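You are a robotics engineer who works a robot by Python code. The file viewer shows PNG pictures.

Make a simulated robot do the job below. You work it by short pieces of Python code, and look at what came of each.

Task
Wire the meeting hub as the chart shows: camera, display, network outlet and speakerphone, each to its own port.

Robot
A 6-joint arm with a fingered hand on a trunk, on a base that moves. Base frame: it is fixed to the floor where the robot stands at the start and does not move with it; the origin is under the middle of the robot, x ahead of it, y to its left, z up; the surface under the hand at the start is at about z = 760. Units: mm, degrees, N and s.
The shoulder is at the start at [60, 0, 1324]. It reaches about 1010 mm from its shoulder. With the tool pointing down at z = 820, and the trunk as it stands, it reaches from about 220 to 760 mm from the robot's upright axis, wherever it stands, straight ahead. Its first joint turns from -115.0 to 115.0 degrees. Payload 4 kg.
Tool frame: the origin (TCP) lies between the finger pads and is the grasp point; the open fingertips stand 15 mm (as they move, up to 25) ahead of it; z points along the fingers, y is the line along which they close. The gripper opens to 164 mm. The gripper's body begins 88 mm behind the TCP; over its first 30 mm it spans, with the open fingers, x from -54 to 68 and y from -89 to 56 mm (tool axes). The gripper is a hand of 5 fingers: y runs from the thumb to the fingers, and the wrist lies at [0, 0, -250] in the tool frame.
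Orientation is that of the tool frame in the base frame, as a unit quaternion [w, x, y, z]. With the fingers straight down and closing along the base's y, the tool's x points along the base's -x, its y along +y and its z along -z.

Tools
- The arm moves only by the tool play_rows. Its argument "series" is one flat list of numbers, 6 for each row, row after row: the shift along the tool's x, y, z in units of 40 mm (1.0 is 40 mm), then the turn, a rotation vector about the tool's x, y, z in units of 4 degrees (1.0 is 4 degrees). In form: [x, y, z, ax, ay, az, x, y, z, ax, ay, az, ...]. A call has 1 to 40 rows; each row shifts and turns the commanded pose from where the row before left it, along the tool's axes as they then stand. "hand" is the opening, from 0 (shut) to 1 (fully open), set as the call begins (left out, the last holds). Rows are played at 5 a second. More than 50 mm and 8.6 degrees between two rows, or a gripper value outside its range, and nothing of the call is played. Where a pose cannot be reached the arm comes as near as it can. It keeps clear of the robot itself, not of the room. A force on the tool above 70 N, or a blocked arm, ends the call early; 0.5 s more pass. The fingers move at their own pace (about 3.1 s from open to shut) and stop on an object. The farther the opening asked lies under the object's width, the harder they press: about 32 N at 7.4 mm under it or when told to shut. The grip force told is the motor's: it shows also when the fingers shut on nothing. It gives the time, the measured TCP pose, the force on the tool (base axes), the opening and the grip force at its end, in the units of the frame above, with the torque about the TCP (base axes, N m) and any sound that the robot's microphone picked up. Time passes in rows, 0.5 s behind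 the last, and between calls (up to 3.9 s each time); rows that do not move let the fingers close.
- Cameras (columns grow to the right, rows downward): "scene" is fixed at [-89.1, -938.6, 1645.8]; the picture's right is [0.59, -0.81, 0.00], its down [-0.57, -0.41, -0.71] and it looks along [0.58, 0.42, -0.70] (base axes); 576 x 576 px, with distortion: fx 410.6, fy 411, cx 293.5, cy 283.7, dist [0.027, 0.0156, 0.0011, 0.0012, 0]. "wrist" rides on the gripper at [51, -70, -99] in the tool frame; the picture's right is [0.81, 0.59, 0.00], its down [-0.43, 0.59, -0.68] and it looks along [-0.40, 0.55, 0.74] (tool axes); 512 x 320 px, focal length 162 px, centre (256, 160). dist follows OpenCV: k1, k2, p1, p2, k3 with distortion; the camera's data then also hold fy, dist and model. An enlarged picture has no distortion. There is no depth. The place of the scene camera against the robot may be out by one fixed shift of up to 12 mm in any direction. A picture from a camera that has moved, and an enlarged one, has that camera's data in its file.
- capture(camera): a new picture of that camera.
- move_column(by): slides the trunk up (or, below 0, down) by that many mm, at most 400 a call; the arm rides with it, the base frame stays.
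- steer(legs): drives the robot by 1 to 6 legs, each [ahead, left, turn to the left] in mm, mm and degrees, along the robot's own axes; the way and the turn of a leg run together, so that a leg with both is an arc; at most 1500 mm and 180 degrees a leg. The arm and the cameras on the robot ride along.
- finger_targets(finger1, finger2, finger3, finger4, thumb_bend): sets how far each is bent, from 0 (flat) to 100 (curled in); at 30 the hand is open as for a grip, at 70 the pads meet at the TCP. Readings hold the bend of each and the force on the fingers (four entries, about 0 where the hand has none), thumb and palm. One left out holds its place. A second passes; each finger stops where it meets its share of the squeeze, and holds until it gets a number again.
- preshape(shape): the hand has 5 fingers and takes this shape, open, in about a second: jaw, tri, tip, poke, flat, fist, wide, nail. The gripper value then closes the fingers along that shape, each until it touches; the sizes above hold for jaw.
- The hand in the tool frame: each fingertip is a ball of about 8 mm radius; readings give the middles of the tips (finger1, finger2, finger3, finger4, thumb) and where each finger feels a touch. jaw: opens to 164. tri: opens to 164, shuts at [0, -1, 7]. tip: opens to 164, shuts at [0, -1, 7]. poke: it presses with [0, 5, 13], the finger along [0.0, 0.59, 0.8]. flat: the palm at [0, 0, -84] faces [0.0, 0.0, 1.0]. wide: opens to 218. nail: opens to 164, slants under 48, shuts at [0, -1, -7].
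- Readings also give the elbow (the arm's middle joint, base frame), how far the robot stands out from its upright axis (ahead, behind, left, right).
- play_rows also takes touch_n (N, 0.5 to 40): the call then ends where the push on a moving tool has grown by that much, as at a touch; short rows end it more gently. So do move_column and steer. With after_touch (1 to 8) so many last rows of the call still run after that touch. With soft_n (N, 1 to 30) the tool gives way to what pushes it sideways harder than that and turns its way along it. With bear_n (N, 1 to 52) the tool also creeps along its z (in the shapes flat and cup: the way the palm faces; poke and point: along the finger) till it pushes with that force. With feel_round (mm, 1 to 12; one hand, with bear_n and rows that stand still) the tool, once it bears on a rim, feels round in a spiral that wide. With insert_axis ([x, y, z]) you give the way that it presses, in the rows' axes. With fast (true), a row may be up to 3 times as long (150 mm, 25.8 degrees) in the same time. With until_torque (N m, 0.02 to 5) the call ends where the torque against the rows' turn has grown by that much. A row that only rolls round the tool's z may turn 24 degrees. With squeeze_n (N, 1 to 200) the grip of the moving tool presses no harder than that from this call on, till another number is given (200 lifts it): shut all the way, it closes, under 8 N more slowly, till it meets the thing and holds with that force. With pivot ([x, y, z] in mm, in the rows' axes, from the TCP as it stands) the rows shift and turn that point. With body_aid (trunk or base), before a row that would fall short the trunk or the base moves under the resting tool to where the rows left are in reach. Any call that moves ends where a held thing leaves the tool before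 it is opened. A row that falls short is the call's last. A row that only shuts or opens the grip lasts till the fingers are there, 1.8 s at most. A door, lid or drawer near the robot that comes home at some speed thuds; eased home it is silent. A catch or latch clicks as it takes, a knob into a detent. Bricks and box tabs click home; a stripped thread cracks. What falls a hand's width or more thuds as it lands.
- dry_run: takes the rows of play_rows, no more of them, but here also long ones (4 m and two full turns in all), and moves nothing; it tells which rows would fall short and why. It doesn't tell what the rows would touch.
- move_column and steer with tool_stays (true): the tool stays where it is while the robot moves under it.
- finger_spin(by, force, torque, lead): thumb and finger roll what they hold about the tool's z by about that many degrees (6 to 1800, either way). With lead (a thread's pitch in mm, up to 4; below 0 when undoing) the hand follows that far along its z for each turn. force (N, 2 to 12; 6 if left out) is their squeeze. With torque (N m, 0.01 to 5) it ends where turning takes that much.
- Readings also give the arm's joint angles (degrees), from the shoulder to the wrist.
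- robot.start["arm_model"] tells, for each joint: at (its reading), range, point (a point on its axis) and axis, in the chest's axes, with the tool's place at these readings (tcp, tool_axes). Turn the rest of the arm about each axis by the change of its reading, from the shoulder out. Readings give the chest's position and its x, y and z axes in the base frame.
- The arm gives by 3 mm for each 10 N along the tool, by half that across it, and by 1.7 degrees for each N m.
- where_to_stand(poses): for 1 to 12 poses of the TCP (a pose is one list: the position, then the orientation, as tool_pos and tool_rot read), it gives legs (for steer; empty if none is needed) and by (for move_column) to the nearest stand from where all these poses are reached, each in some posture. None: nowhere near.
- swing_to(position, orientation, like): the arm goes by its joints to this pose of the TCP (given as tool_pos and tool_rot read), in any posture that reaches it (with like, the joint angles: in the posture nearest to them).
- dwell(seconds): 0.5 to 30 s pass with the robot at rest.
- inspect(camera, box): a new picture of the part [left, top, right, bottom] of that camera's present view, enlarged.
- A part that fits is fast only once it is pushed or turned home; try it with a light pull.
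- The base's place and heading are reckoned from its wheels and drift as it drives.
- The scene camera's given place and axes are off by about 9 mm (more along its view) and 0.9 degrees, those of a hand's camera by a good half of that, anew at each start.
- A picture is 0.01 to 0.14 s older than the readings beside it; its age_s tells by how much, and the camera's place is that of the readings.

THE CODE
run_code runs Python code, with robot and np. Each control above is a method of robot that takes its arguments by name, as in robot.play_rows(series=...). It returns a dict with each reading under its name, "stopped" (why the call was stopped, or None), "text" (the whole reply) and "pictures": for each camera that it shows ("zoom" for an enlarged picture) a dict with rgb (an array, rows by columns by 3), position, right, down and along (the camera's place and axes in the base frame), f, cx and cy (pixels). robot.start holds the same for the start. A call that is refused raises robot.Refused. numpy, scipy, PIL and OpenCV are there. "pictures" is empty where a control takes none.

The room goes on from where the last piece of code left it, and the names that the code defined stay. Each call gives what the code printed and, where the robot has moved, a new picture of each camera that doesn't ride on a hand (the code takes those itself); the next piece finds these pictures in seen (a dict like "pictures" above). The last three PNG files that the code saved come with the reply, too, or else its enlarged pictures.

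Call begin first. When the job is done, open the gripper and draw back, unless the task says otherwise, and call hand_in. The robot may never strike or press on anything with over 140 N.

Request:
begin()

```text
The code runs in /workdir/runs/start0.
time_s: 0.0
tool_pos: [483.5, 149.6, 1105.4]
tool_rot: [-0.002, 0.0, 1.0, -0.001]
ft_force: [0.0, 0.0, -0.7]
wrist_torque: [-0.01, -0.02, 0.0]
grip_width: 164.0
gripper_force: 0.1
shape: jaw
bend: [30.0, 30.0, 30.0, 30.0, 30.0]
finger forces: [0.1, 0.1, 0.0, 0.1, 0.0, 0.0]
fingertips: [[84.3, -28.0, 7.0], [53.8, 73.5, 7.1], [-53.1, 72.4, 6.5], [-85.0, -28.6, 7.1], [0.4, -90.2, 6.8]]
joint angles: [-19.4, 20.3, 0.0, 119.9, 0.0, 39.8, -70.6]
elbow: [213.4, 53.6, 1639.0]
trunk travel left (down, up): [-852.0, 138.0]
robot x, y, heading: [0.1, 3.3, -0.3]
stands out: [580.0, 308.0, 308.0, 308.0]
chest position: [1.9, 2.1, 1322.7]
chest axes: [[1.0, 0.0, -0.0012], [0.0, 1.0, -0.0014], [0.0012, 0.0014, 1.0]]
at 0 s; pictures: scene
```

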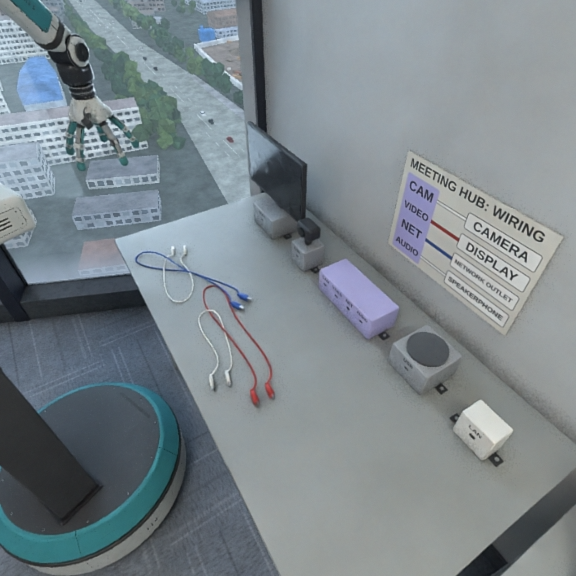

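```python
from PIL import Image
import json
print({k:(v if k!='pictures' else list(v)) for k,v in robot.start.items() if k!='text'})
def sv(p,name):
    Image.fromarray(np.asarray(p['rgb']).astype(np.uint8)).save(name)
for i,b in enumerate([[380,140,576,336],[120,230,300,410],[300,240,420,360]]):
    r=robot.inspect(camera='scene',box=b)
    p=r['pictures']['zoom']; print(p['rgb'].shape,{k:v for k,v in p.items() if k!='rgb'})
    sv(p,f'z{i}.png')
```

```text
{'stopped': None, 'time_s': 0.0, 'tool_pos': [483.5, 149.6, 1105.4], 'tool_rot': [-0.002, 0.0, 1.0, -0.001], 'ft_force': [0.0, 0.0, -0.7], 'wrist_torque': [-0.01, -0.02, 0.0], 'grip_width': 164.0, 'gripper_force': 0.1, 'shape': 'jaw', 'bend': [30.0, 30.0, 30.0, 30.0, 30.0], 'finger forces': [0.1, 0.1, 0.0, 0.1, 0.0, 0.0], 'fingertips': [[84.3, -28.0, 7.0], [53.8, 73.5, 7.1], [-53.1, 72.4, 6.5], [-85.0, -28.6, 7.1], [0.4, -90.2, 6.8]], 'joint angles': [-19.4, 20.3, 0.0, 119.9, 0.0, 39.8, -70.6], 'elbow': [213.4, 53.6, 1639.0], 'trunk travel left (down, up)': [-852.0, 138.0], 'robot x, y, heading': [0.1, 3.3, -0.3], 'stands out': [580.0, 308.0, 308.0, 308.0], 'chest position': [1.9, 2.1, 1322.7], 'chest axes': [[1.0, 0.0, -0.0012], [0.0, 1.0, -0.0014], [0.0012, 0.0014, 1.0]], 'pictures': ['scene', 'wrist'], 'arm_model': {'at': [-19.41, 20.32, 0.0, 119.86, 0.02, 39.81, -70.61], 'range': [[-112.0, 112.0], [-18.0, 155.0], [0.0, 0.0], [2.0, 147.0], [-164.0, 164.0], [-81.0, 81.0], [-172.0, 172.0]], 'point': [[58.6, -1.7, -99.6], [58.4, -1.8, 0.4], [93.0, 10.3, 99.7], [208.1, 50.6, 317.9], [314.5, 88.2, 243.7], [480.8, 147.0, 32.8], [480.9, 147.1, -37.2]], 'axis': [[0.0012, 0.0014, -1.0], [-0.3323, 0.9432, 0.0009], [0.0, 0.0, 0.0], [-0.3323, 0.9432, 0.0009], [0.6049, 0.2139, -0.767], [-0.3321, 0.9432, 0.0011], [0.0013, 0.0016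, -1.0]], 'slides': [False, False, False, False, False, False, False], 'tcp': [481.1, 147.4, -217.2], 'tool_axes': [[-1.0, -0.0001, -0.0013], [-0.0001, 1.0, 0.0016], [0.0013, 0.0016, -1.0]]}}
(576, 576, 3) {'position': array([ -89.1, -938.6, 1645.8]), 'right': array([ 0.5871, -0.8095,  0.    ]), 'down': array([-0.5688, -0.4126, -0.7115]), 'along': array([ 0.5759,  0.4178, -0.7027]), 'f': 1212.1, 'cx': -248.6, 'cy': 422.1, 'age_s': 0.03}
(576, 576, 3) {'position': array([ -89.1, -938.6, 1645.8]), 'right': array([ 0.5871, -0.8095,  0.    ]), 'down': array([-0.5688, -0.4126, -0.7115]), 'along': array([ 0.5759,  0.4178, -0.7027]), 'f': 1318.7, 'cx': 555.1, 'cy': 172.2, 'age_s': 0.03}
(576, 576, 3) {'position': array([ -89.1, -938.6, 1645.8]), 'right': array([ 0.5871, -0.8095,  0.    ]), 'down': array([-0.5688, -0.4126, -0.7115]), 'along': array([ 0.5759,  0.4178, -0.7027]), 'f': 1975.9, 'cx': -30.9, 'cy': 209.8, 'age_s': 0.03}
at 0 s; pictures: z0.png, z1.png, z2.png
```

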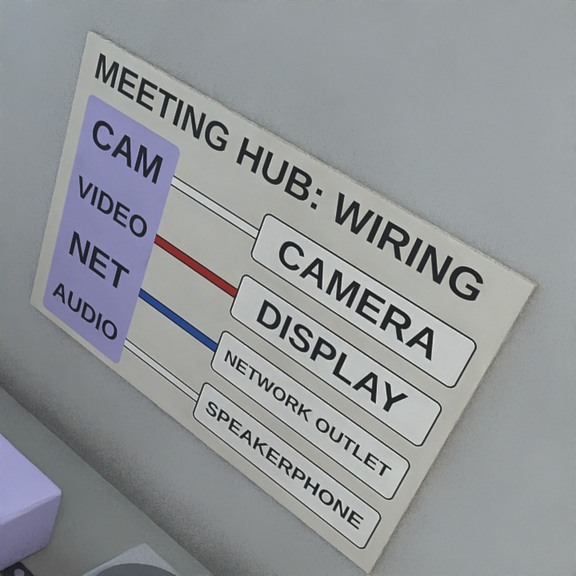

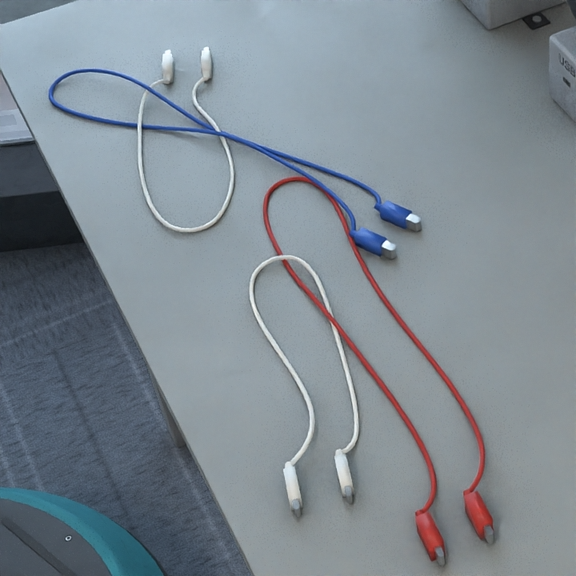

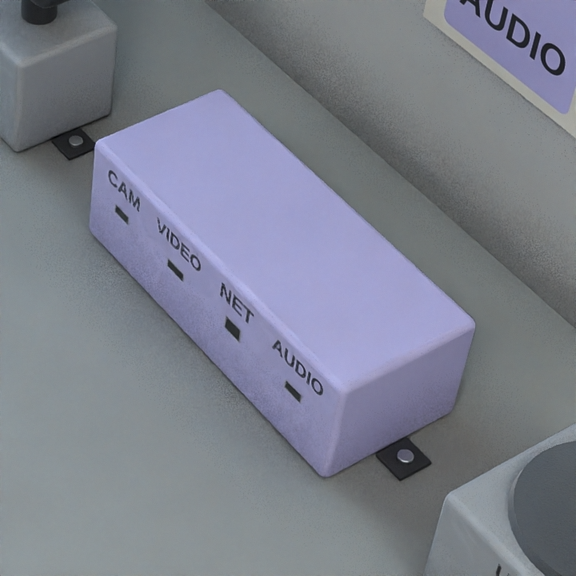

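```python
for i,b in enumerate([[235,180,335,280],[380,310,530,460]]):
    r=robot.inspect(camera='scene',box=b)
    p=r['pictures']['zoom']
    sv(p,f'z{i}.png')
r=robot.capture(camera='wrist'); p=r['pictures']['wrist']; print({k:v for k,v in p.items() if k!='rgb'}); sv(p,'w.png')
print({k:v for k,v in robot.start['pictures']['scene'].items() if k!='rgb'})
```

```text
{'position': array([ 433.2,   80.5, 1203.3]), 'right': array([-0.8094,  0.5873, -0.0011]), 'down': array([0.4314, 0.5958, 0.6775]), 'along': array([ 0.3986,  0.5479, -0.7355]), 'f': 161.7, 'cx': 256.0, 'cy': 160.0, 'age_s': 0.029}
{'position': array([ -89.1, -938.6, 1645.8]), 'right': array([ 0.5871, -0.8095,  0.    ]), 'down': array([-0.5688, -0.4126, -0.7115]), 'along': array([ 0.5759,  0.4178, -0.7027]), 'f': 410.6, 'cx': 293.5, 'cy': 283.7, 'fy': 411.0, 'dist': array([0.027 , 0.0156, 0.0011, 0.0012, 0.    ]), 'model': 'radial', 'age_s': 0.03}
at 0 s; pictures: z0.png, z1.png, w.png
```

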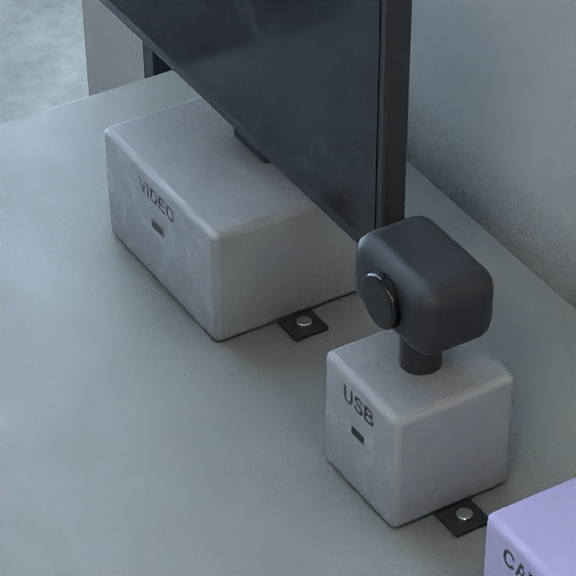

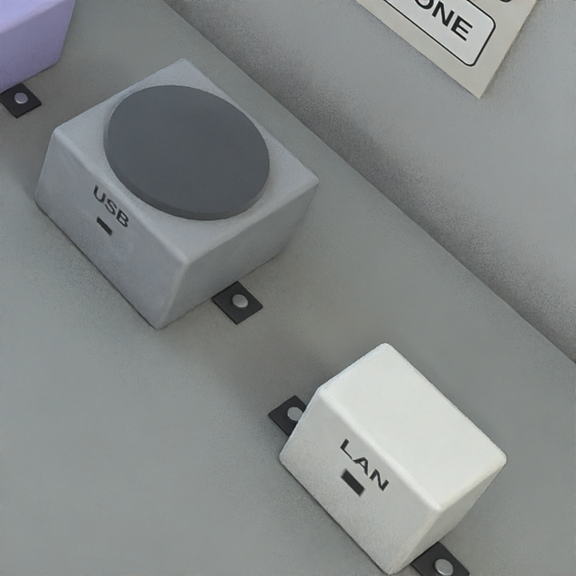

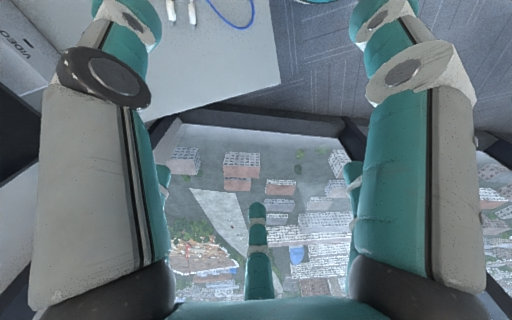

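```python
import cv2
from scipy.spatial.transform import Rotation as Rot
np.set_printoptions(precision=1,suppress=True,linewidth=150)
def ray(p,u,v):
    if 'dist' in p and p.get('dist') is not None:
        K=np.array([[p['f'],0,p['cx']],[0,p.get('fy',p['f']),p['cy']],[0,0,1.]])
        x,y=cv2.undistortPoints(np.array([[[u,v]]],float),K,np.array(p['dist']))[0,0]
    else:
        x,y=(u-p['cx'])/p['f'],(v-p['cy'])/p['f']
    d=np.array(p['along'])+x*np.array(p['right'])+y*np.array(p['down'])
    return np.array(p['position'],float),d/np.linalg.norm(d)
def onz(p,u,v,z=760):
    o,d=ray(p,u,v); return o+d*(z-o[2])/d[2]
def proj(p,X):
    d=np.array(X,float)-p['position']; z=d@p['along']
    x,y=d@p['right']/z,d@p['down']/z
    if p.get('dist') is not None:
        k1,k2,p1,p2,k3=p['dist']; r2=x*x+y*y; s=1+k1*r2+k2*r2*r2
        x,y=x*s+2*p1*x*y+p2*(r2+2*x*x), y*s+p1*(r2+2*y*y)+2*p2*x*y
    return np.array([p['cx']+p['f']*x,p['cy']+p.get('fy',p['f'])*y])
def zoom(cam,b,name=None):
    p=robot.inspect(camera=cam,box=[int(x) for x in b])['pictures']['zoom']
    if name: sv(p,name)
    return p
S=robot.start['pictures']['scene']
for n,(u,v) in dict(tabcorner=(116,239),tabedge=(277,575),tabback=(251,196),tabback2=(575,442)).items(): print(n,onz(S,u,v))
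z1=zoom('scene',[120,230,300,410]);z2=zoom('scene',[300,240,420,360]);z3=zoom('scene',[235,180,335,280]);z4=zoom('scene',[380,310,530,460])
for n,(u,v) in dict(w1a=(168,66),w1b=(207,64),b1=(395,214),b2=(370,241),w2a=(293,487),w2b=(344,472),r1=(429,533),r2=(478,512),blueloop=(50,95),w1loop=(185,231),redloop=(290,179),w2loop=(280,258)).items(): print(n,onz(z1,u,v,765))
hl=onz(z2,90,230);hr=onz(z2,327,477);print('hub',hl,hr,onz(z2,452,410))
def onplane(p,u,v,P,n):
    o,d=ray(p,u,v); return o+d*((P-o)@n)/(d@n)
def face(p,a,b,pts):
    A=onz(p,*a);B=onz(p,*b);t=(B-A)/np.linalg.norm(B-A);n=np.cross(t,[0,0,1.]);print(' face',A,B,'n',np.round(n*100))
    for k,q in pts.items(): print('  ',k,onplane(p,*q,A,n))
face(z2,(90,230),(327,477),dict(cam=(122,213),vid=(176,270),net=(233,329),aud=(293,391),top=(343,391)))
face(z3,(112,232),(218,341),dict(disp=(157,229),top=(216,238)))
face(z3,(327,458),(394,528),dict(camera=(357,435),top=(397,424)))
face(z4,(35,200),(159,329),dict(spk=(104,226),top=(187,264)))
face(z4,(279,458),(390,575),dict(lan=(352,483),top=(439,509)))
```

```text
tabcorner [455.9 209.9 760. ]
tabedge [  26.8 -817.9  760. ]
tabback [934.1   9.3 760. ]
tabback2 [  600.4 -1193.1   760. ]
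w1a [524.2   1.2 765. ]
w1b [550.1 -29.1 765. ]
b1 [ 501.9 -327.7  765. ]
b2 [ 463.1 -331.5  765. ]
w2a [ 237.4 -453.9  765. ]
w2b [ 270.2 -476.4  765. ]
r1 [ 268.3 -563.3  765. ]
r2 [ 303.6 -581.9  765. ]
blueloop [423.   63.4 765. ]
w1loop [ 373.5 -187.1  765. ]
redloop [ 478.2 -217.4  765. ]
w2loop [ 400.6 -280.3  765. ]
hub [ 667.  -484.4  760. ] [ 582.1 -699.8  760. ] [ 667.5 -734.9  760. ]
 face [ 667.  -484.4  760. ] [ 582.1 -699.8  760. ] n [-93.  37.   0.]
   cam [ 655.7 -513.   800.8]
   vid [ 635.6 -564.1  799.2]
   net [ 615.5 -614.9  798.4]
   aud [ 595.6 -665.5  797.7]
   top [ 582.5 -698.7  833.4]
 face [ 818.8 -104.4  760. ] [ 771.3 -226.4  760. ] n [-93.  36.   0.]
   disp [ 796.5 -161.8  799.7]
   top [ 770.2 -229.3  837.3]
 face [ 724.1 -341.7  760. ] [ 698.7 -405.8  760. ] n [-93.  37.   0.]
   camera [ 712.7 -370.5  799.7]
   top [ 698.5 -406.4  835.3]
 face [ 549.5 -775.7  760. ] [ 508.  -881.8  760. ] n [-93.  36.   0.]
   spk [ 529.5 -826.7  798.5]
   top [ 507.7 -882.4  834.3]
 face [ 470.1 -973.2  760. ] [  440.2 -1048.    760. ] n [-93.  37.   0.]
   lan [  455.5 -1009.7   798.4]
   top [  440.4 -1047.4   841.5]
at 0 s; pictures: 009_zoom.png, 010_zoom.png, 011_zoom.png
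```

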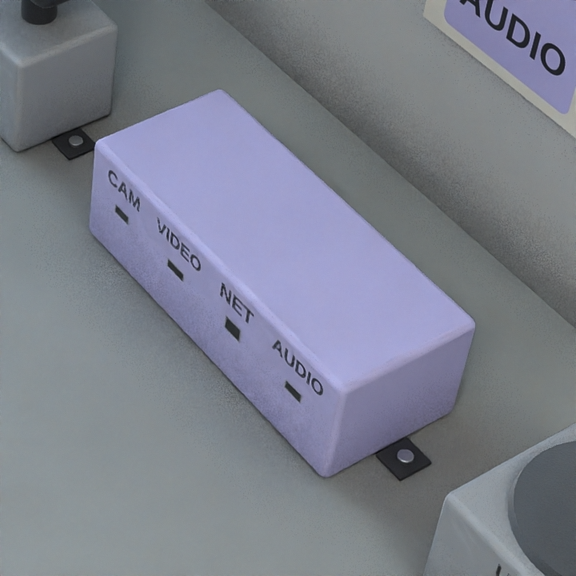

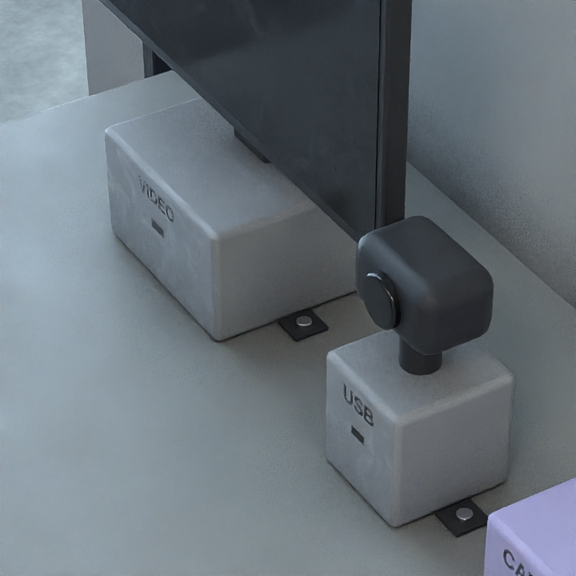

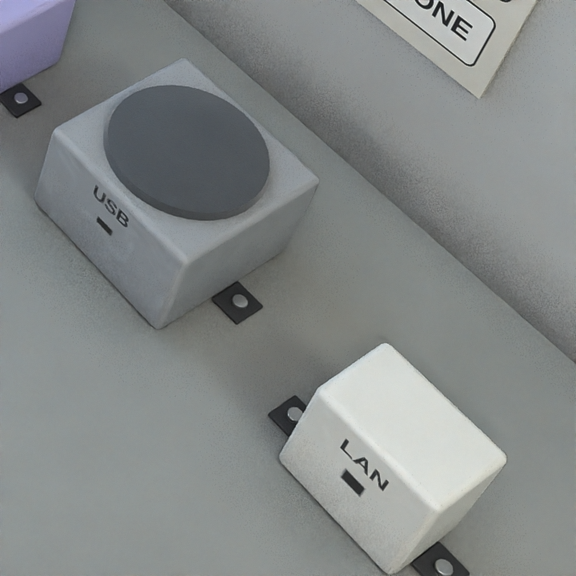

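```python
ims=[]
for b in [[160,235,208,283],[220,280,268,328],[198,355,246,403],[240,370,288,418]]:
    ims.append(zoom('scene',b)['rgb'])
Image.fromarray(np.vstack([np.hstack(ims[:2]),np.hstack(ims[2:])]).astype(np.uint8)).save('a.png')
zoom('scene',[30,30,180,180],'b.png')
```

```text
at 0 s; pictures: a.png, b.png
```

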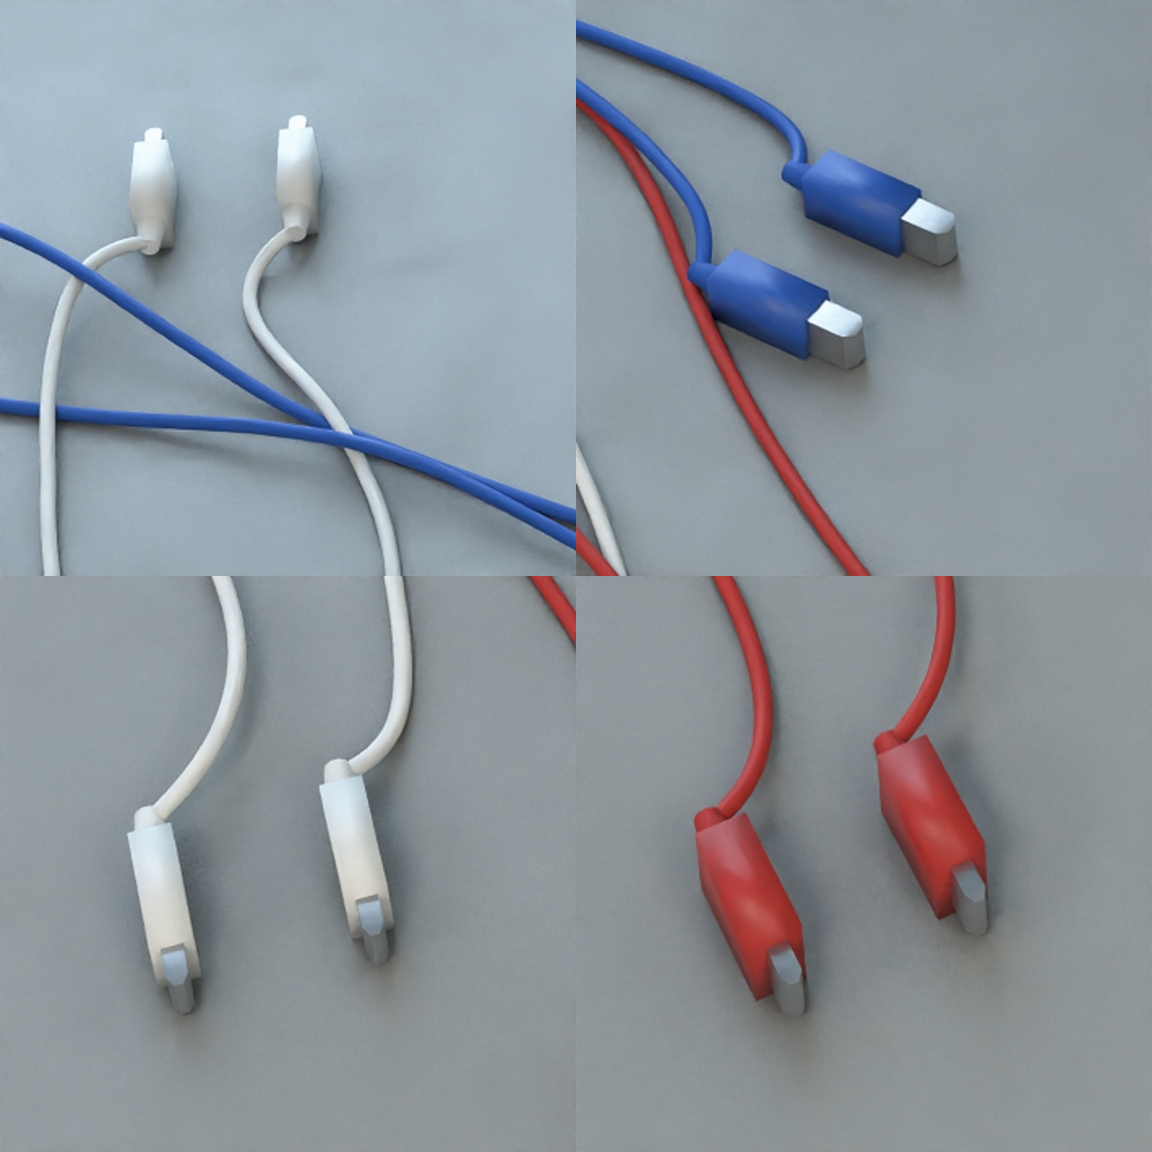

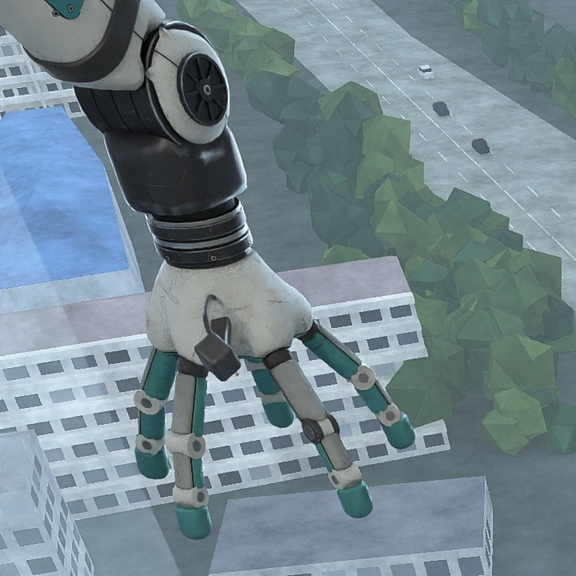

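```python
ims=[]
for b in [[318,272,348,302],[340,298,370,328],[392,354,422,384],[456,420,486,450]]:
    ims.append(zoom('scene',b)['rgb'])
Image.fromarray(np.vstack([np.hstack(ims[:2]),np.hstack(ims[2:])]).astype(np.uint8)).save('a.png')
r=robot.preshape(shape='tip'); print(r['text'])
zoom('scene',[30,50,180,200],'b.png')
sv(robot.capture(camera='wrist')['pictures']['wrist'],'w.png')
```

```text
time_s: 0.9
tool_pos: [483.0, 149.5, 1105.4]
tool_rot: [-0.002, 0.0, 1.0, -0.001]
ft_force: [-0.4, 0.7, 0.1]
wrist_torque: [0.02, 0.02, 0.02]
grip_width: 164.0
gripper_force: 0.1
shape: tip
bend: [9.0, 30.0, 30.0, 9.0, 24.0]
finger forces: [0.1, 0.0, 0.1, 0.0, 0.0, 0.1]
fingertips: [[108.6, -35.2, -7.0], [53.8, 73.5, 7.1], [-53.1, 72.4, 6.5], [-108.1, -34.8, -5.6], [0.4, -90.2, 6.8]]
joint angles: [-19.4, 20.3, 0.0, 119.9, 0.0, 39.9, -70.5]
elbow: [208.4, 53.8, 1641.8]
trunk travel left (down, up): [-852.0, 138.0]
robot x, y, heading: [0.1, 3.3, -0.3]
stands out: [605.0, 308.0, 308.0, 308.0]
chest position: [1.9, 2.1, 1322.7]
chest axes: [[1.0, 0.0, -0.0012], [0.0, 1.0, -0.0014], [0.0012, 0.0014, 1.0]]
at 1 s; pictures: scene, a.png, b.png, w.png
```

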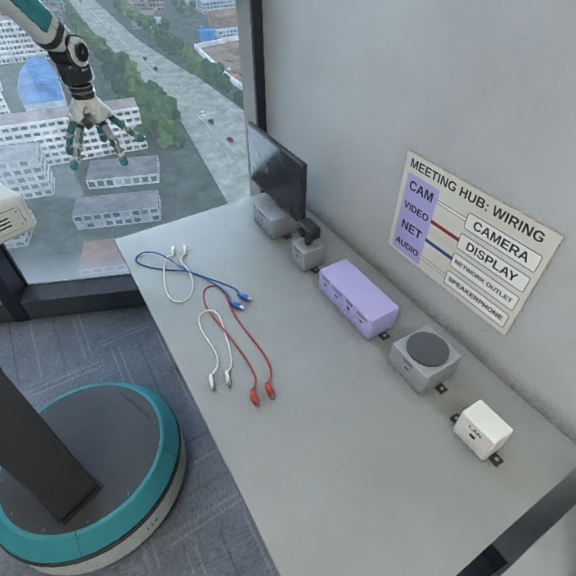

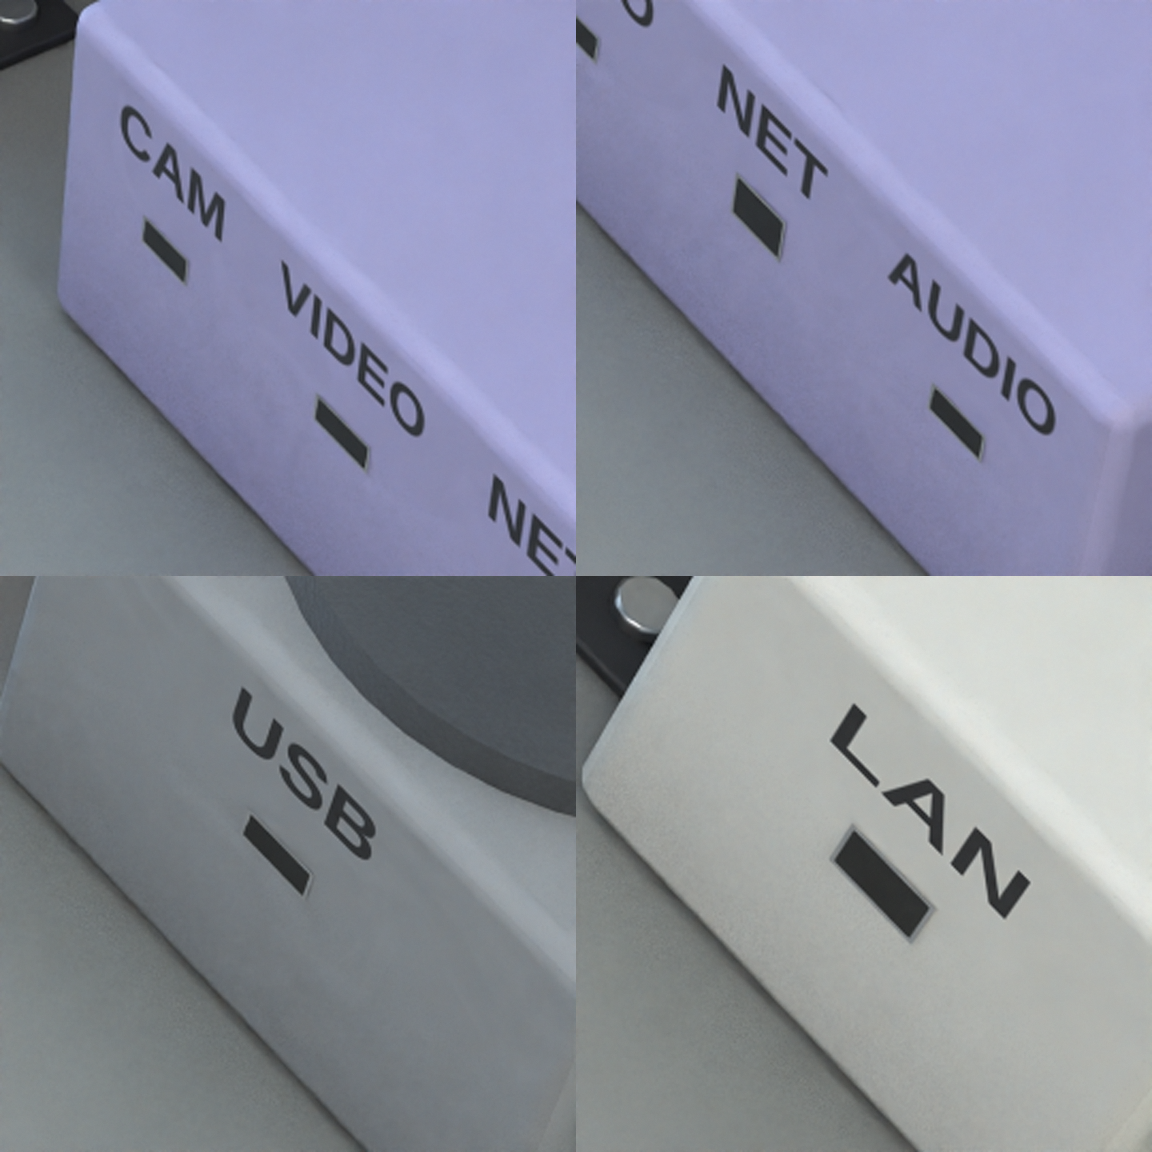

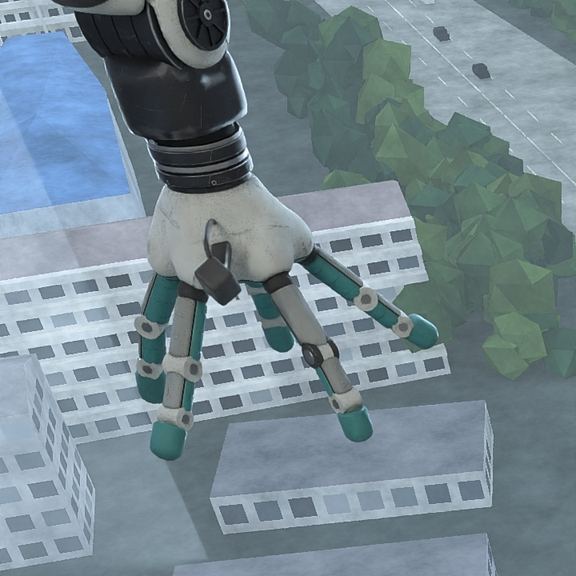

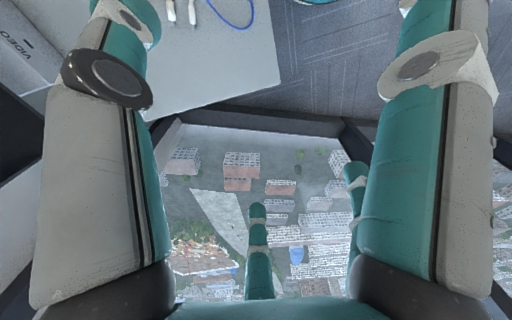

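```python
last=None
def upd(r):
    global last
    last=r; return r
def Rq(q): return Rot.from_quat([q[1],q[2],q[3],q[0]]).as_matrix()
def qR(R):
    q=Rot.from_matrix(R).as_quat(); return [float(q[3]),float(q[0]),float(q[1]),float(q[2])]
def pose(r=None):
    r=r or last; return np.array(r['tool_pos'],float),Rq(r['tool_rot'])
def still(n=1,**k): return upd(robot.play_rows(series=[0.]*(6*n),**k))
def tips(r=None):
    r=r or last; print('w',r['grip_width'],'F',r['gripper_force'],'bend',r['bend'],'\n   tips',r['fingertips'],'ff',r['finger forces'])
for h in [0.6,0.35,0.25,0.18,0.12,0.06,0.0]:
    still(6,hand=h); print(h); tips()
zoom('scene',[40,70,160,190],'b.png')
sv(zoom('wrist',[96,0,416,320]),'w.png')
print(last['text'])
```

```text
0.6
w 98.3 F 0.1 bend [0.0, 46.0, 46.0, 0.0, 46.0] 
   tips [[113.0, -37.6, -11.0], [33.5, 45.1, 6.9], [-34.0, 46.1, 6.3], [-113.5, -35.9, -11.1], [0.4, -56.2, 7.4]] ff [0.1, 0.0, 0.1, 0.0, 0.0, 0.0]
0.35
w 55.6 F 0.0 bend [0.0, 56.0, 56.0, 0.0, 56.0] 
   tips [[113.0, -37.6, -11.0], [20.8, 30.2, 6.5], [-20.1, 29.1, 7.4], [-113.5, -35.9, -11.1], [0.2, -36.6, 6.7]] ff [0.1, 0.0, 0.0, 0.0, 0.0, 0.0]
0.25
w 40.8 F 0.1 bend [0.0, 60.0, 60.0, 0.0, 60.0] 
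   tips [[111.1, -36.5, -9.3], [15.9, 22.7, 6.3], [-16.9, 22.7, 6.8], [-110.9, -35.2, -9.0], [0.1, -28.7, 6.4]] ff [0.0, 0.0, 0.0, 0.0, 0.0, 0.0]
0.18
w 30.7 F 0.0 bend [0.0, 63.0, 63.0, 0.0, 62.0] 
   tips [[112.8, -35.7, -9.2], [13.0, 17.9, 5.6], [-12.6, 18.5, 6.0], [-112.3, -36.3, -10.6], [0.0, -23.4, 6.1]] ff [0.0, 0.0, 0.1, 0.1, 0.1, 0.0]
0.12
w 18.6 F 0.2 bend [10.0, 66.0, 66.0, 10.0, 66.0] 
   tips [[107.3, -34.5, -5.2], [10.9, 14.1, 5.8], [-10.4, 13.9, 5.8], [-106.2, -34.9, -5.3], [-0.3, -18.0, 6.9]] ff [0.0, 0.0, 0.1, 0.0, 0.0, 0.0]
0.06
w 10.4 F 0.0 bend [0.0, 68.0, 68.0, 0.0, 67.0] 
   tips [[112.0, -36.7, -11.2], [8.0, 9.8, 5.7], [-7.8, 9.2, 5.6], [-113.6, -36.6, -10.7], [0.8, -12.8, 6.1]] ff [0.1, 0.0, 0.0, 0.0, 0.1, 0.1]
0.0
w 0.1 F 32.1 bend [23.0, 68.0, 69.0, 20.0, 70.0] 
   tips [[93.5, -29.4, 2.9], [4.6, 4.7, 10.3], [-6.4, 4.8, 9.3], [-96.5, -31.0, 0.0], [-0.3, -1.5, 4.2]] ff [0.0, 0.0, 0.1, 0.0, 0.0, 0.0]
time_s: 16.8
tool_pos: [482.3, 150.0, 1106.0]
tool_rot: [-0.002, 0.0, 1.0, -0.001]
ft_force: [-0.3, -0.5, -0.6]
mean force: [-0.05, 0.2, 0.05]
wrist_torque: [0.0, -0.02, 0.0]
grip_width: 0.1
gripper_force: 32.1
shape: tip
bend: [23.0, 68.0, 69.0, 20.0, 70.0]
finger forces: [0.0, 0.0, 0.1, 0.0, 0.0, 0.0]
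fingertips: [[93.5, -29.4, 2.9], [4.6, 4.7, 10.3], [-6.4, 4.8, 9.3], [-96.5, -31.0, 0.0], [-0.3, -1.5, 4.2]]
joint angles: [-19.3, 20.1, 0.0, 120.0, 0.0, 40.0, -70.6]
elbow: [211.7, 51.9, 1644.4]
joints allow a turn about the tool's z of: [240.0, -100.0]
trunk travel left (down, up): [-852.0, 138.0]
robot x, y, heading: [0.1, 3.3, -0.3]
stands out: [593.0, 308.0, 308.0, 308.0]
chest position: [1.9, 2.1, 1322.7]
chest axes: [[1.0, 0.0, -0.0012], [0.0, 1.0, -0.0014], [0.0012, 0.0014, 1.0]]
at 17 s; pictures: scene, b.png, w.png
```

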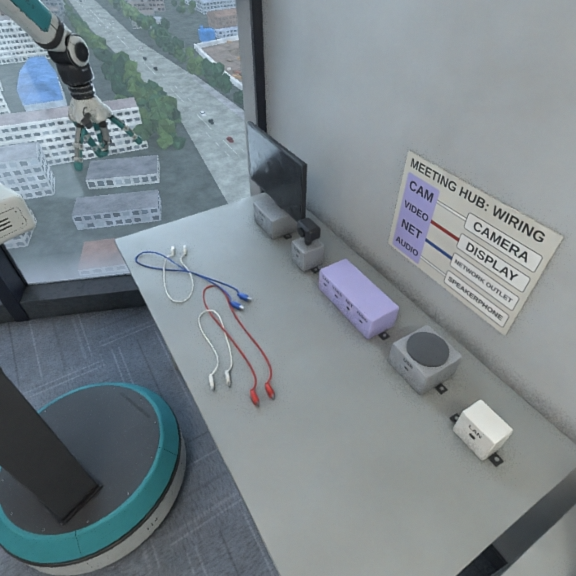

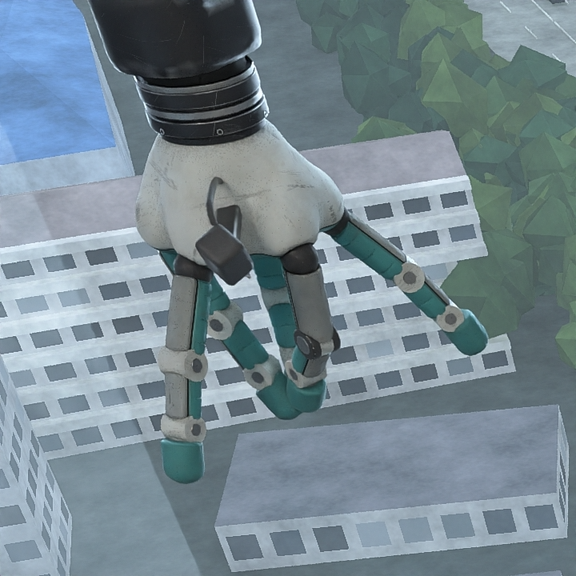

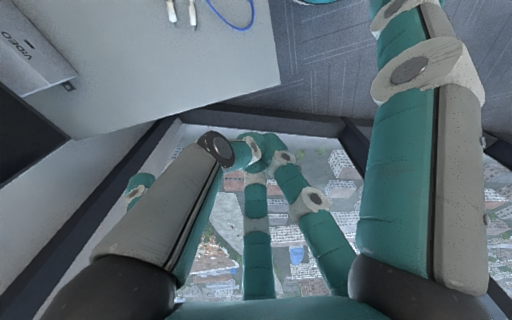

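```python
still(6,hand=0.25); tips()
for b in [30,50,80,100]:
    upd(robot.finger_targets(finger1=b,finger4=b)); print(b); tips()
still(5); tips()
zoom('scene',[40,70,160,190],'b.png')
sv(robot.capture(camera='wrist')['pictures']['wrist'],'w.png')
```

```text
w 40.5 F 0.0 bend [0.0, 60.0, 60.0, 0.0, 60.0] 
   tips [[110.7, -37.0, -9.3], [17.3, 22.4, 7.6], [-16.8, 23.1, 6.5], [-111.9, -35.6, -9.5], [0.0, -29.0, 6.3]] ff [0.0, 0.0, 0.0, 0.1, 0.0, 0.1]
30
w 71.9 F 0.0 bend [28.0, 60.0, 60.0, 23.0, 60.0] 
   tips [[86.2, -28.2, 6.1], [17.3, 22.4, 7.6], [-16.8, 23.1, 6.5], [-93.0, -30.2, 4.7], [0.0, -29.0, 6.3]] ff [0.1, 0.0, 0.1, 0.0, 0.1, 0.0]
50
w 39.8 F 0.0 bend [46.0, 60.0, 60.0, 43.0, 60.0] 
   tips [[53.8, -16.8, 10.4], [17.3, 22.4, 7.6], [-16.8, 23.1, 6.5], [-59.0, -18.7, 11.1], [0.0, -29.0, 6.3]] ff [0.1, 0.0, 0.1, 0.0, 0.0, 0.0]
80
w 12.9 F 0.0 bend [71.0, 60.0, 60.0, 71.0, 60.0] 
   tips [[9.1, -3.3, 1.3], [17.3, 22.4, 7.6], [-16.8, 23.1, 6.5], [-9.3, -3.2, 1.1], [0.6, -27.5, 7.1]] ff [0.0, 0.0, 0.1, 0.0, 0.0, 0.0]
100
w 17.5 F 0.0 bend [74.0, 60.0, 60.0, 74.0, 60.0] 
   tips [[4.8, 3.4, 0.2], [17.3, 22.4, 7.6], [-16.8, 23.1, 6.5], [-4.8, 3.5, -1.1], [0.6, -27.5, 7.1]] ff [0.1, 0.1, 0.0, 0.0, 0.0, 0.0]
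w 17.6 F 0.1 bend [74.0, 60.0, 60.0, 74.0, 60.0] 
   tips [[4.9, 2.8, -2.1], [17.3, 22.4, 7.6], [-16.8, 23.1, 6.5], [-5.4, 3.3, -2.1], [0.6, -27.5, 7.1]] ff [0.1, 0.1, 0.1, 0.1, 0.0, 0.1]
at 25 s; pictures: scene, b.png, w.png
```

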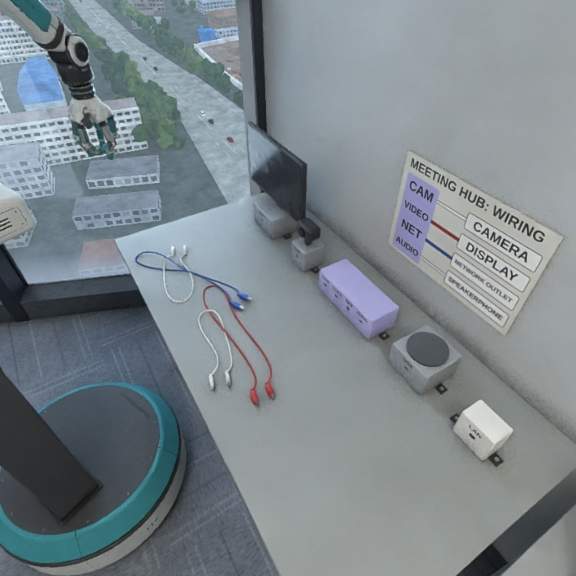

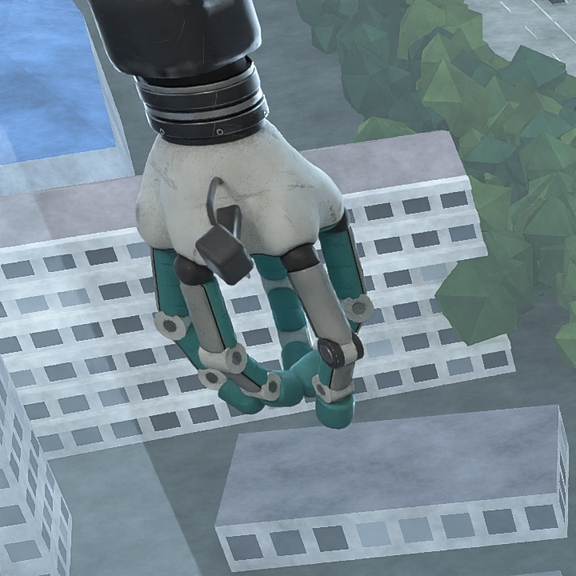

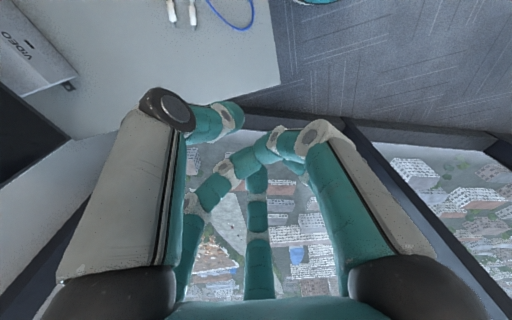

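```python
upd(robot.preshape(shape='tip')); still(8,hand=0.6); tips()
upd(robot.finger_targets(finger1=100)); still(8); tips()
upd(robot.finger_targets(finger4=100)); still(8); tips()
upd(robot.finger_targets(finger2=62,finger3=62,thumb_bend=62)); still(5); tips()
zoom('scene',[40,70,160,190],'b.png')
sv(robot.capture(camera='wrist')['pictures']['wrist'],'w.png')
print(last['text'])
```

```text
w 98.5 F 0.0 bend [0.0, 46.0, 46.0, 0.0, 46.0] 
   tips [[112.2, -35.2, -10.1], [34.2, 45.8, 6.5], [-32.8, 45.6, 6.8], [-113.3, -37.2, -10.9], [1.1, -58.1, 7.5]] ff [0.1, 0.1, 0.0, 0.0, 0.0, 0.0]
w 54.7 F 0.1 bend [85.0, 46.0, 46.0, 0.0, 46.0] 
   tips [[-17.1, 5.5, -15.4], [34.2, 45.8, 6.5], [-32.8, 45.6, 6.8], [-113.3, -37.2, -10.9], [1.1, -58.1, 7.5]] ff [0.0, 0.0, 0.0, 0.0, 0.1, 0.0]
w 72.8 F 0.0 bend [100.0, 46.0, 46.0, 87.0, 46.0] 
   tips [[-19.9, 7.4, -48.4], [34.2, 45.8, 6.5], [-32.8, 45.6, 6.8], [15.3, 4.5, -21.1], [1.1, -58.1, 7.5]] ff [0.0, 0.0, 0.0, 0.1, 0.1, 0.0]
w 55.6 F 0.0 bend [100.0, 62.0, 62.0, 90.0, 62.0] 
   tips [[-20.9, 7.8, -52.4], [13.9, 19.9, 6.9], [-14.1, 19.6, 7.1], [15.2, 4.6, -29.1], [0.0, -24.3, 7.2]] ff [0.0, 0.1, 0.0, 0.0, 0.0, 0.1]
time_s: 37.8
tool_pos: [482.3, 150.0, 1106.0]
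tool_rot: [-0.002, 0.0, 1.0, -0.001]
ft_force: [-0.1, 0.4, -0.6]
mean force: [-0.13, 0.0, -0.03]
wrist_torque: [0.04, -0.03, 0.03]
grip_width: 55.6
gripper_force: 0.0
shape: fingers
bend: [100.0, 62.0, 62.0, 90.0, 62.0]
finger forces: [0.0, 0.1, 0.0, 0.0, 0.0, 0.1]
fingertips: [[-20.9, 7.8, -52.4], [13.9, 19.9, 6.9], [-14.1, 19.6, 7.1], [15.2, 4.6, -29.1], [0.0, -24.3, 7.2]]
joint angles: [-19.3, 20.1, 0.0, 120.0, 0.0, 40.0, -70.6]
elbow: [211.7, 51.9, 1644.4]
joints allow a turn about the tool's z of: [240.0, -100.0]
trunk travel left (down, up): [-852.0, 138.0]
robot x, y, heading: [0.1, 3.3, -0.3]
stands out: [542.0, 308.0, 308.0, 308.0]
chest position: [1.9, 2.1, 1322.7]
chest axes: [[1.0, 0.0, -0.0012], [0.0, 1.0, -0.0014], [0.0012, 0.0014, 1.0]]
at 38 s; pictures: scene, b.png, w.png
```

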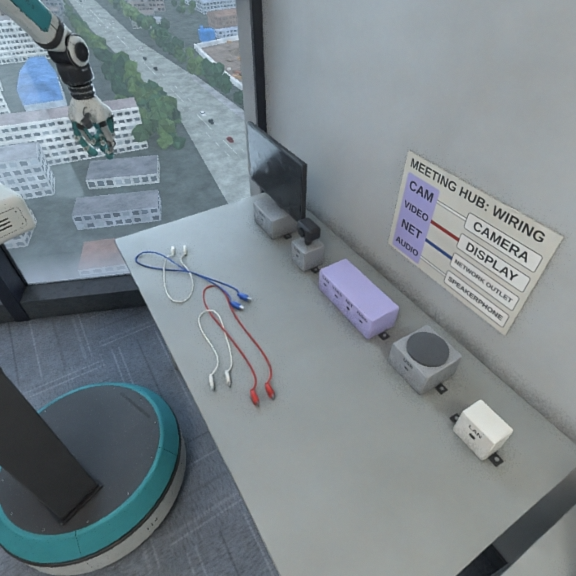

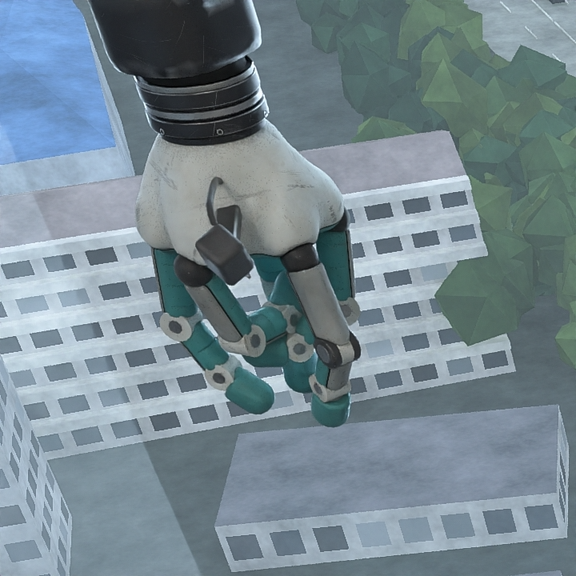

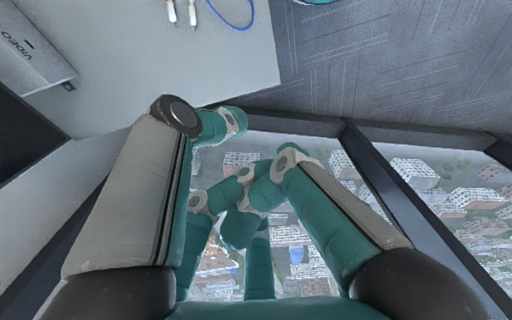

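```python
def rows_to(p0,R0,p1,R1,step=30.,astep=6.,n=None,ease=False):
    rv=Rot.from_matrix(R0.T@R1).as_rotvec(); d=np.linalg.norm(p1-p0)
    n=n or int(max(1,np.ceil(d/step),np.ceil(np.degrees(np.linalg.norm(rv))/astep)))
    out=[];R=R0.copy()
    for i in range(n):
        out.append(list(R.T@(p1-p0)/n/40)+list(np.degrees(rv)/n/4))
        R=R@Rot.from_rotvec(rv/n).as_matrix()
    return out
def flat(rows): return [float(x) for r in rows for x in r]
def rep(r=None):
    r=r or last
    print('t',r['time_s'],'pos',r['tool_pos'],'F',r.get('mean force',r['ft_force']),'T',r['wrist_torque'],'stop',r['stopped'],'J',r['joint angles'])
    for l in r['text'].split('\n'):
        if any(k in l.lower() for k in ['sound','click','thud','short','heard']): print('  >>',l)
def dry(p1,R1,step=30,astep=6):
    p0,R0=pose(); return robot.dry_run(series=flat(rows_to(p0,R0,np.array(p1,float),R1,step,astep)))['text']
def go(p1,R1=None,step=30.,astep=6.,tail=1,quiet=False,**k):
    p0,R0=pose(); R1=R0 if R1 is None else R1; p1=np.array(p1,float)
    rows=rows_to(p0,R0,p1,R1,step,astep)+[[0]*6]*tail
    while rows:
        upd(robot.play_rows(series=flat(rows[:40]),**k)); rows=rows[40:]
        if last['stopped']: break
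    p,R=pose(); e=p-p1; ea=np.degrees(Rot.from_matrix(R@R1.T).as_rotvec())
    if not quiet or last['stopped'] or np.linalg.norm(e)>4: rep(); print('   err',e,ea)
    return last
def Rz(d): return Rot.from_euler('z',d,degrees=True).as_matrix()
def Ry(d): return Rot.from_euler('y',d,degrees=True).as_matrix()
def Rx(d): return Rot.from_euler('x',d,degrees=True).as_matrix()
RD=np.diag([-1.,1,-1])
def wcap(name=None):
    p=robot.capture(camera='wrist')['pictures']['wrist']
    if name: sv(p,name)
    return p
upd(robot.preshape(shape='tip')); still(4,hand=1.0)
print(dry([450,-100,1000],Rz(-21.5)@RD))
go([450,-100,1000],Rz(-21.5)@RD)
w=wcap('w.png')
```

```text
every row is in reach
fingertips at the last pose, as now bent (base frame): [[333.0, -93.0, 1010.0], [428.0, -13.0, 992.0], [527.0, -52.0, 993.0], [542.0, -177.0, 1010.0], [418.0, -184.0, 992.0]]
t 43.2 pos [451.8, -101.0, 1000.9] F [0.0, -0.3, 0.2] T [-0.02, 0.01, 0.0] stop None J [14.6, 30.1, 0.0, 127.4, 0.4, 22.2, -83.5]
   err [ 1.8 -1.   0.9] [-0.1 -0.3  0.1]
at 43 s; pictures: scene, w.png
```

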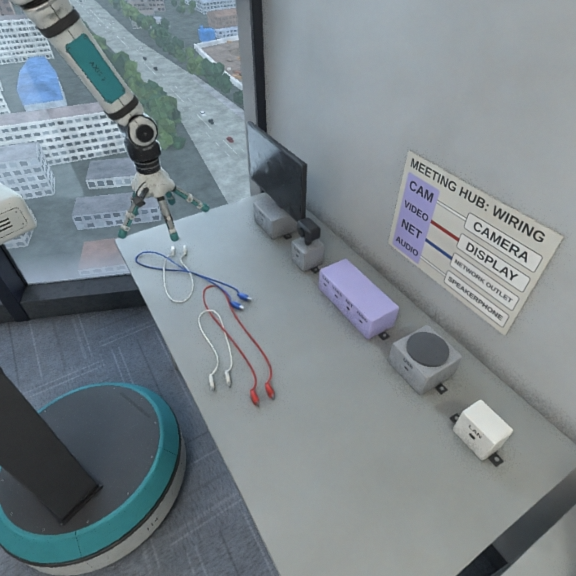

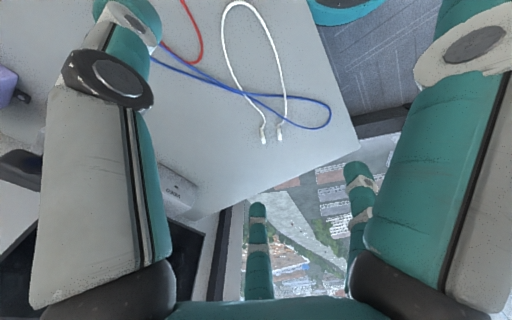

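```python
print(dry([330,-380,1080],Rz(-170)@RD))
go([330,-380,1080],Rz(-170)@RD)
w=wcap(); Image.fromarray(w['rgb']).resize((1024,640),Image.LANCZOS).save('w.png')
```

```text
every row is in reach
fingertips at the last pose, as now bent (base frame): [[433.0, -325.0, 1089.0], [394.0, -443.0, 1070.0], [289.0, -461.0, 1070.0], [211.0, -363.0, 1089.0], [313.0, -291.0, 1071.0]]
t 48.7 pos [329.6, -380.3, 1077.9] F [-0.4, 0.3, -0.7] T [0.01, -0.02, 0.03] stop None J [54.8, 25.8, 0.0, 116.6, 0.1, 37.9, 25.1]
   err [-0.4 -0.3 -2.1] [ 0.3  0.1 -0. ]
at 49 s; pictures: scene, w.png
```

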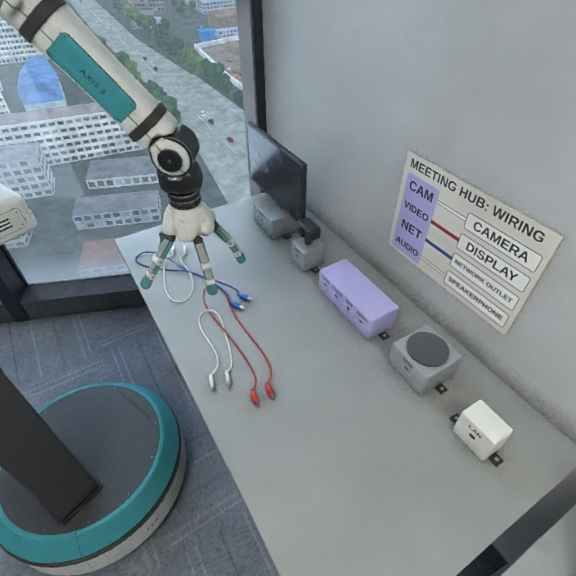

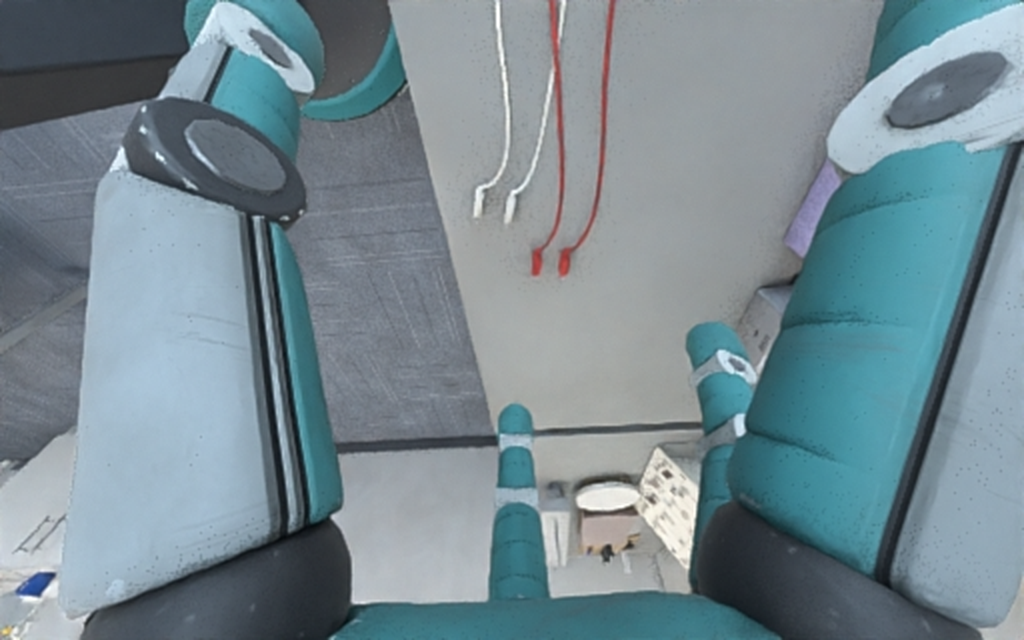

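```python
def view(name,box=None,cam='wrist'):
    p=zoom(cam,box or [176,40,336,200],name); return p
go([270,-500,860],Rz(-170)@RD)
w=wcap(); Image.fromarray(w['rgb']).resize((1024,640),Image.LANCZOS).save('w.png')
for n,X in dict(w2a=[237.4,-453.9,765],r1=[268.3,-563.3,765]).items(): print(proj(w,X))
```

```text
t 51.2 pos [269.6, -501.3, 859.6] F [-0.7, 1.1, -0.3] T [0.0, 0.0, 0.01] stop None J [67.4, 61.8, 0.0, 92.2, 0.3, 26.0, 12.1]
   err [-0.4 -1.3 -0.4] [ 0.1 -0.1  0.2]
[211.9  81.4]
[273.7 142.6]
at 51 s; pictures: scene, w.png
```

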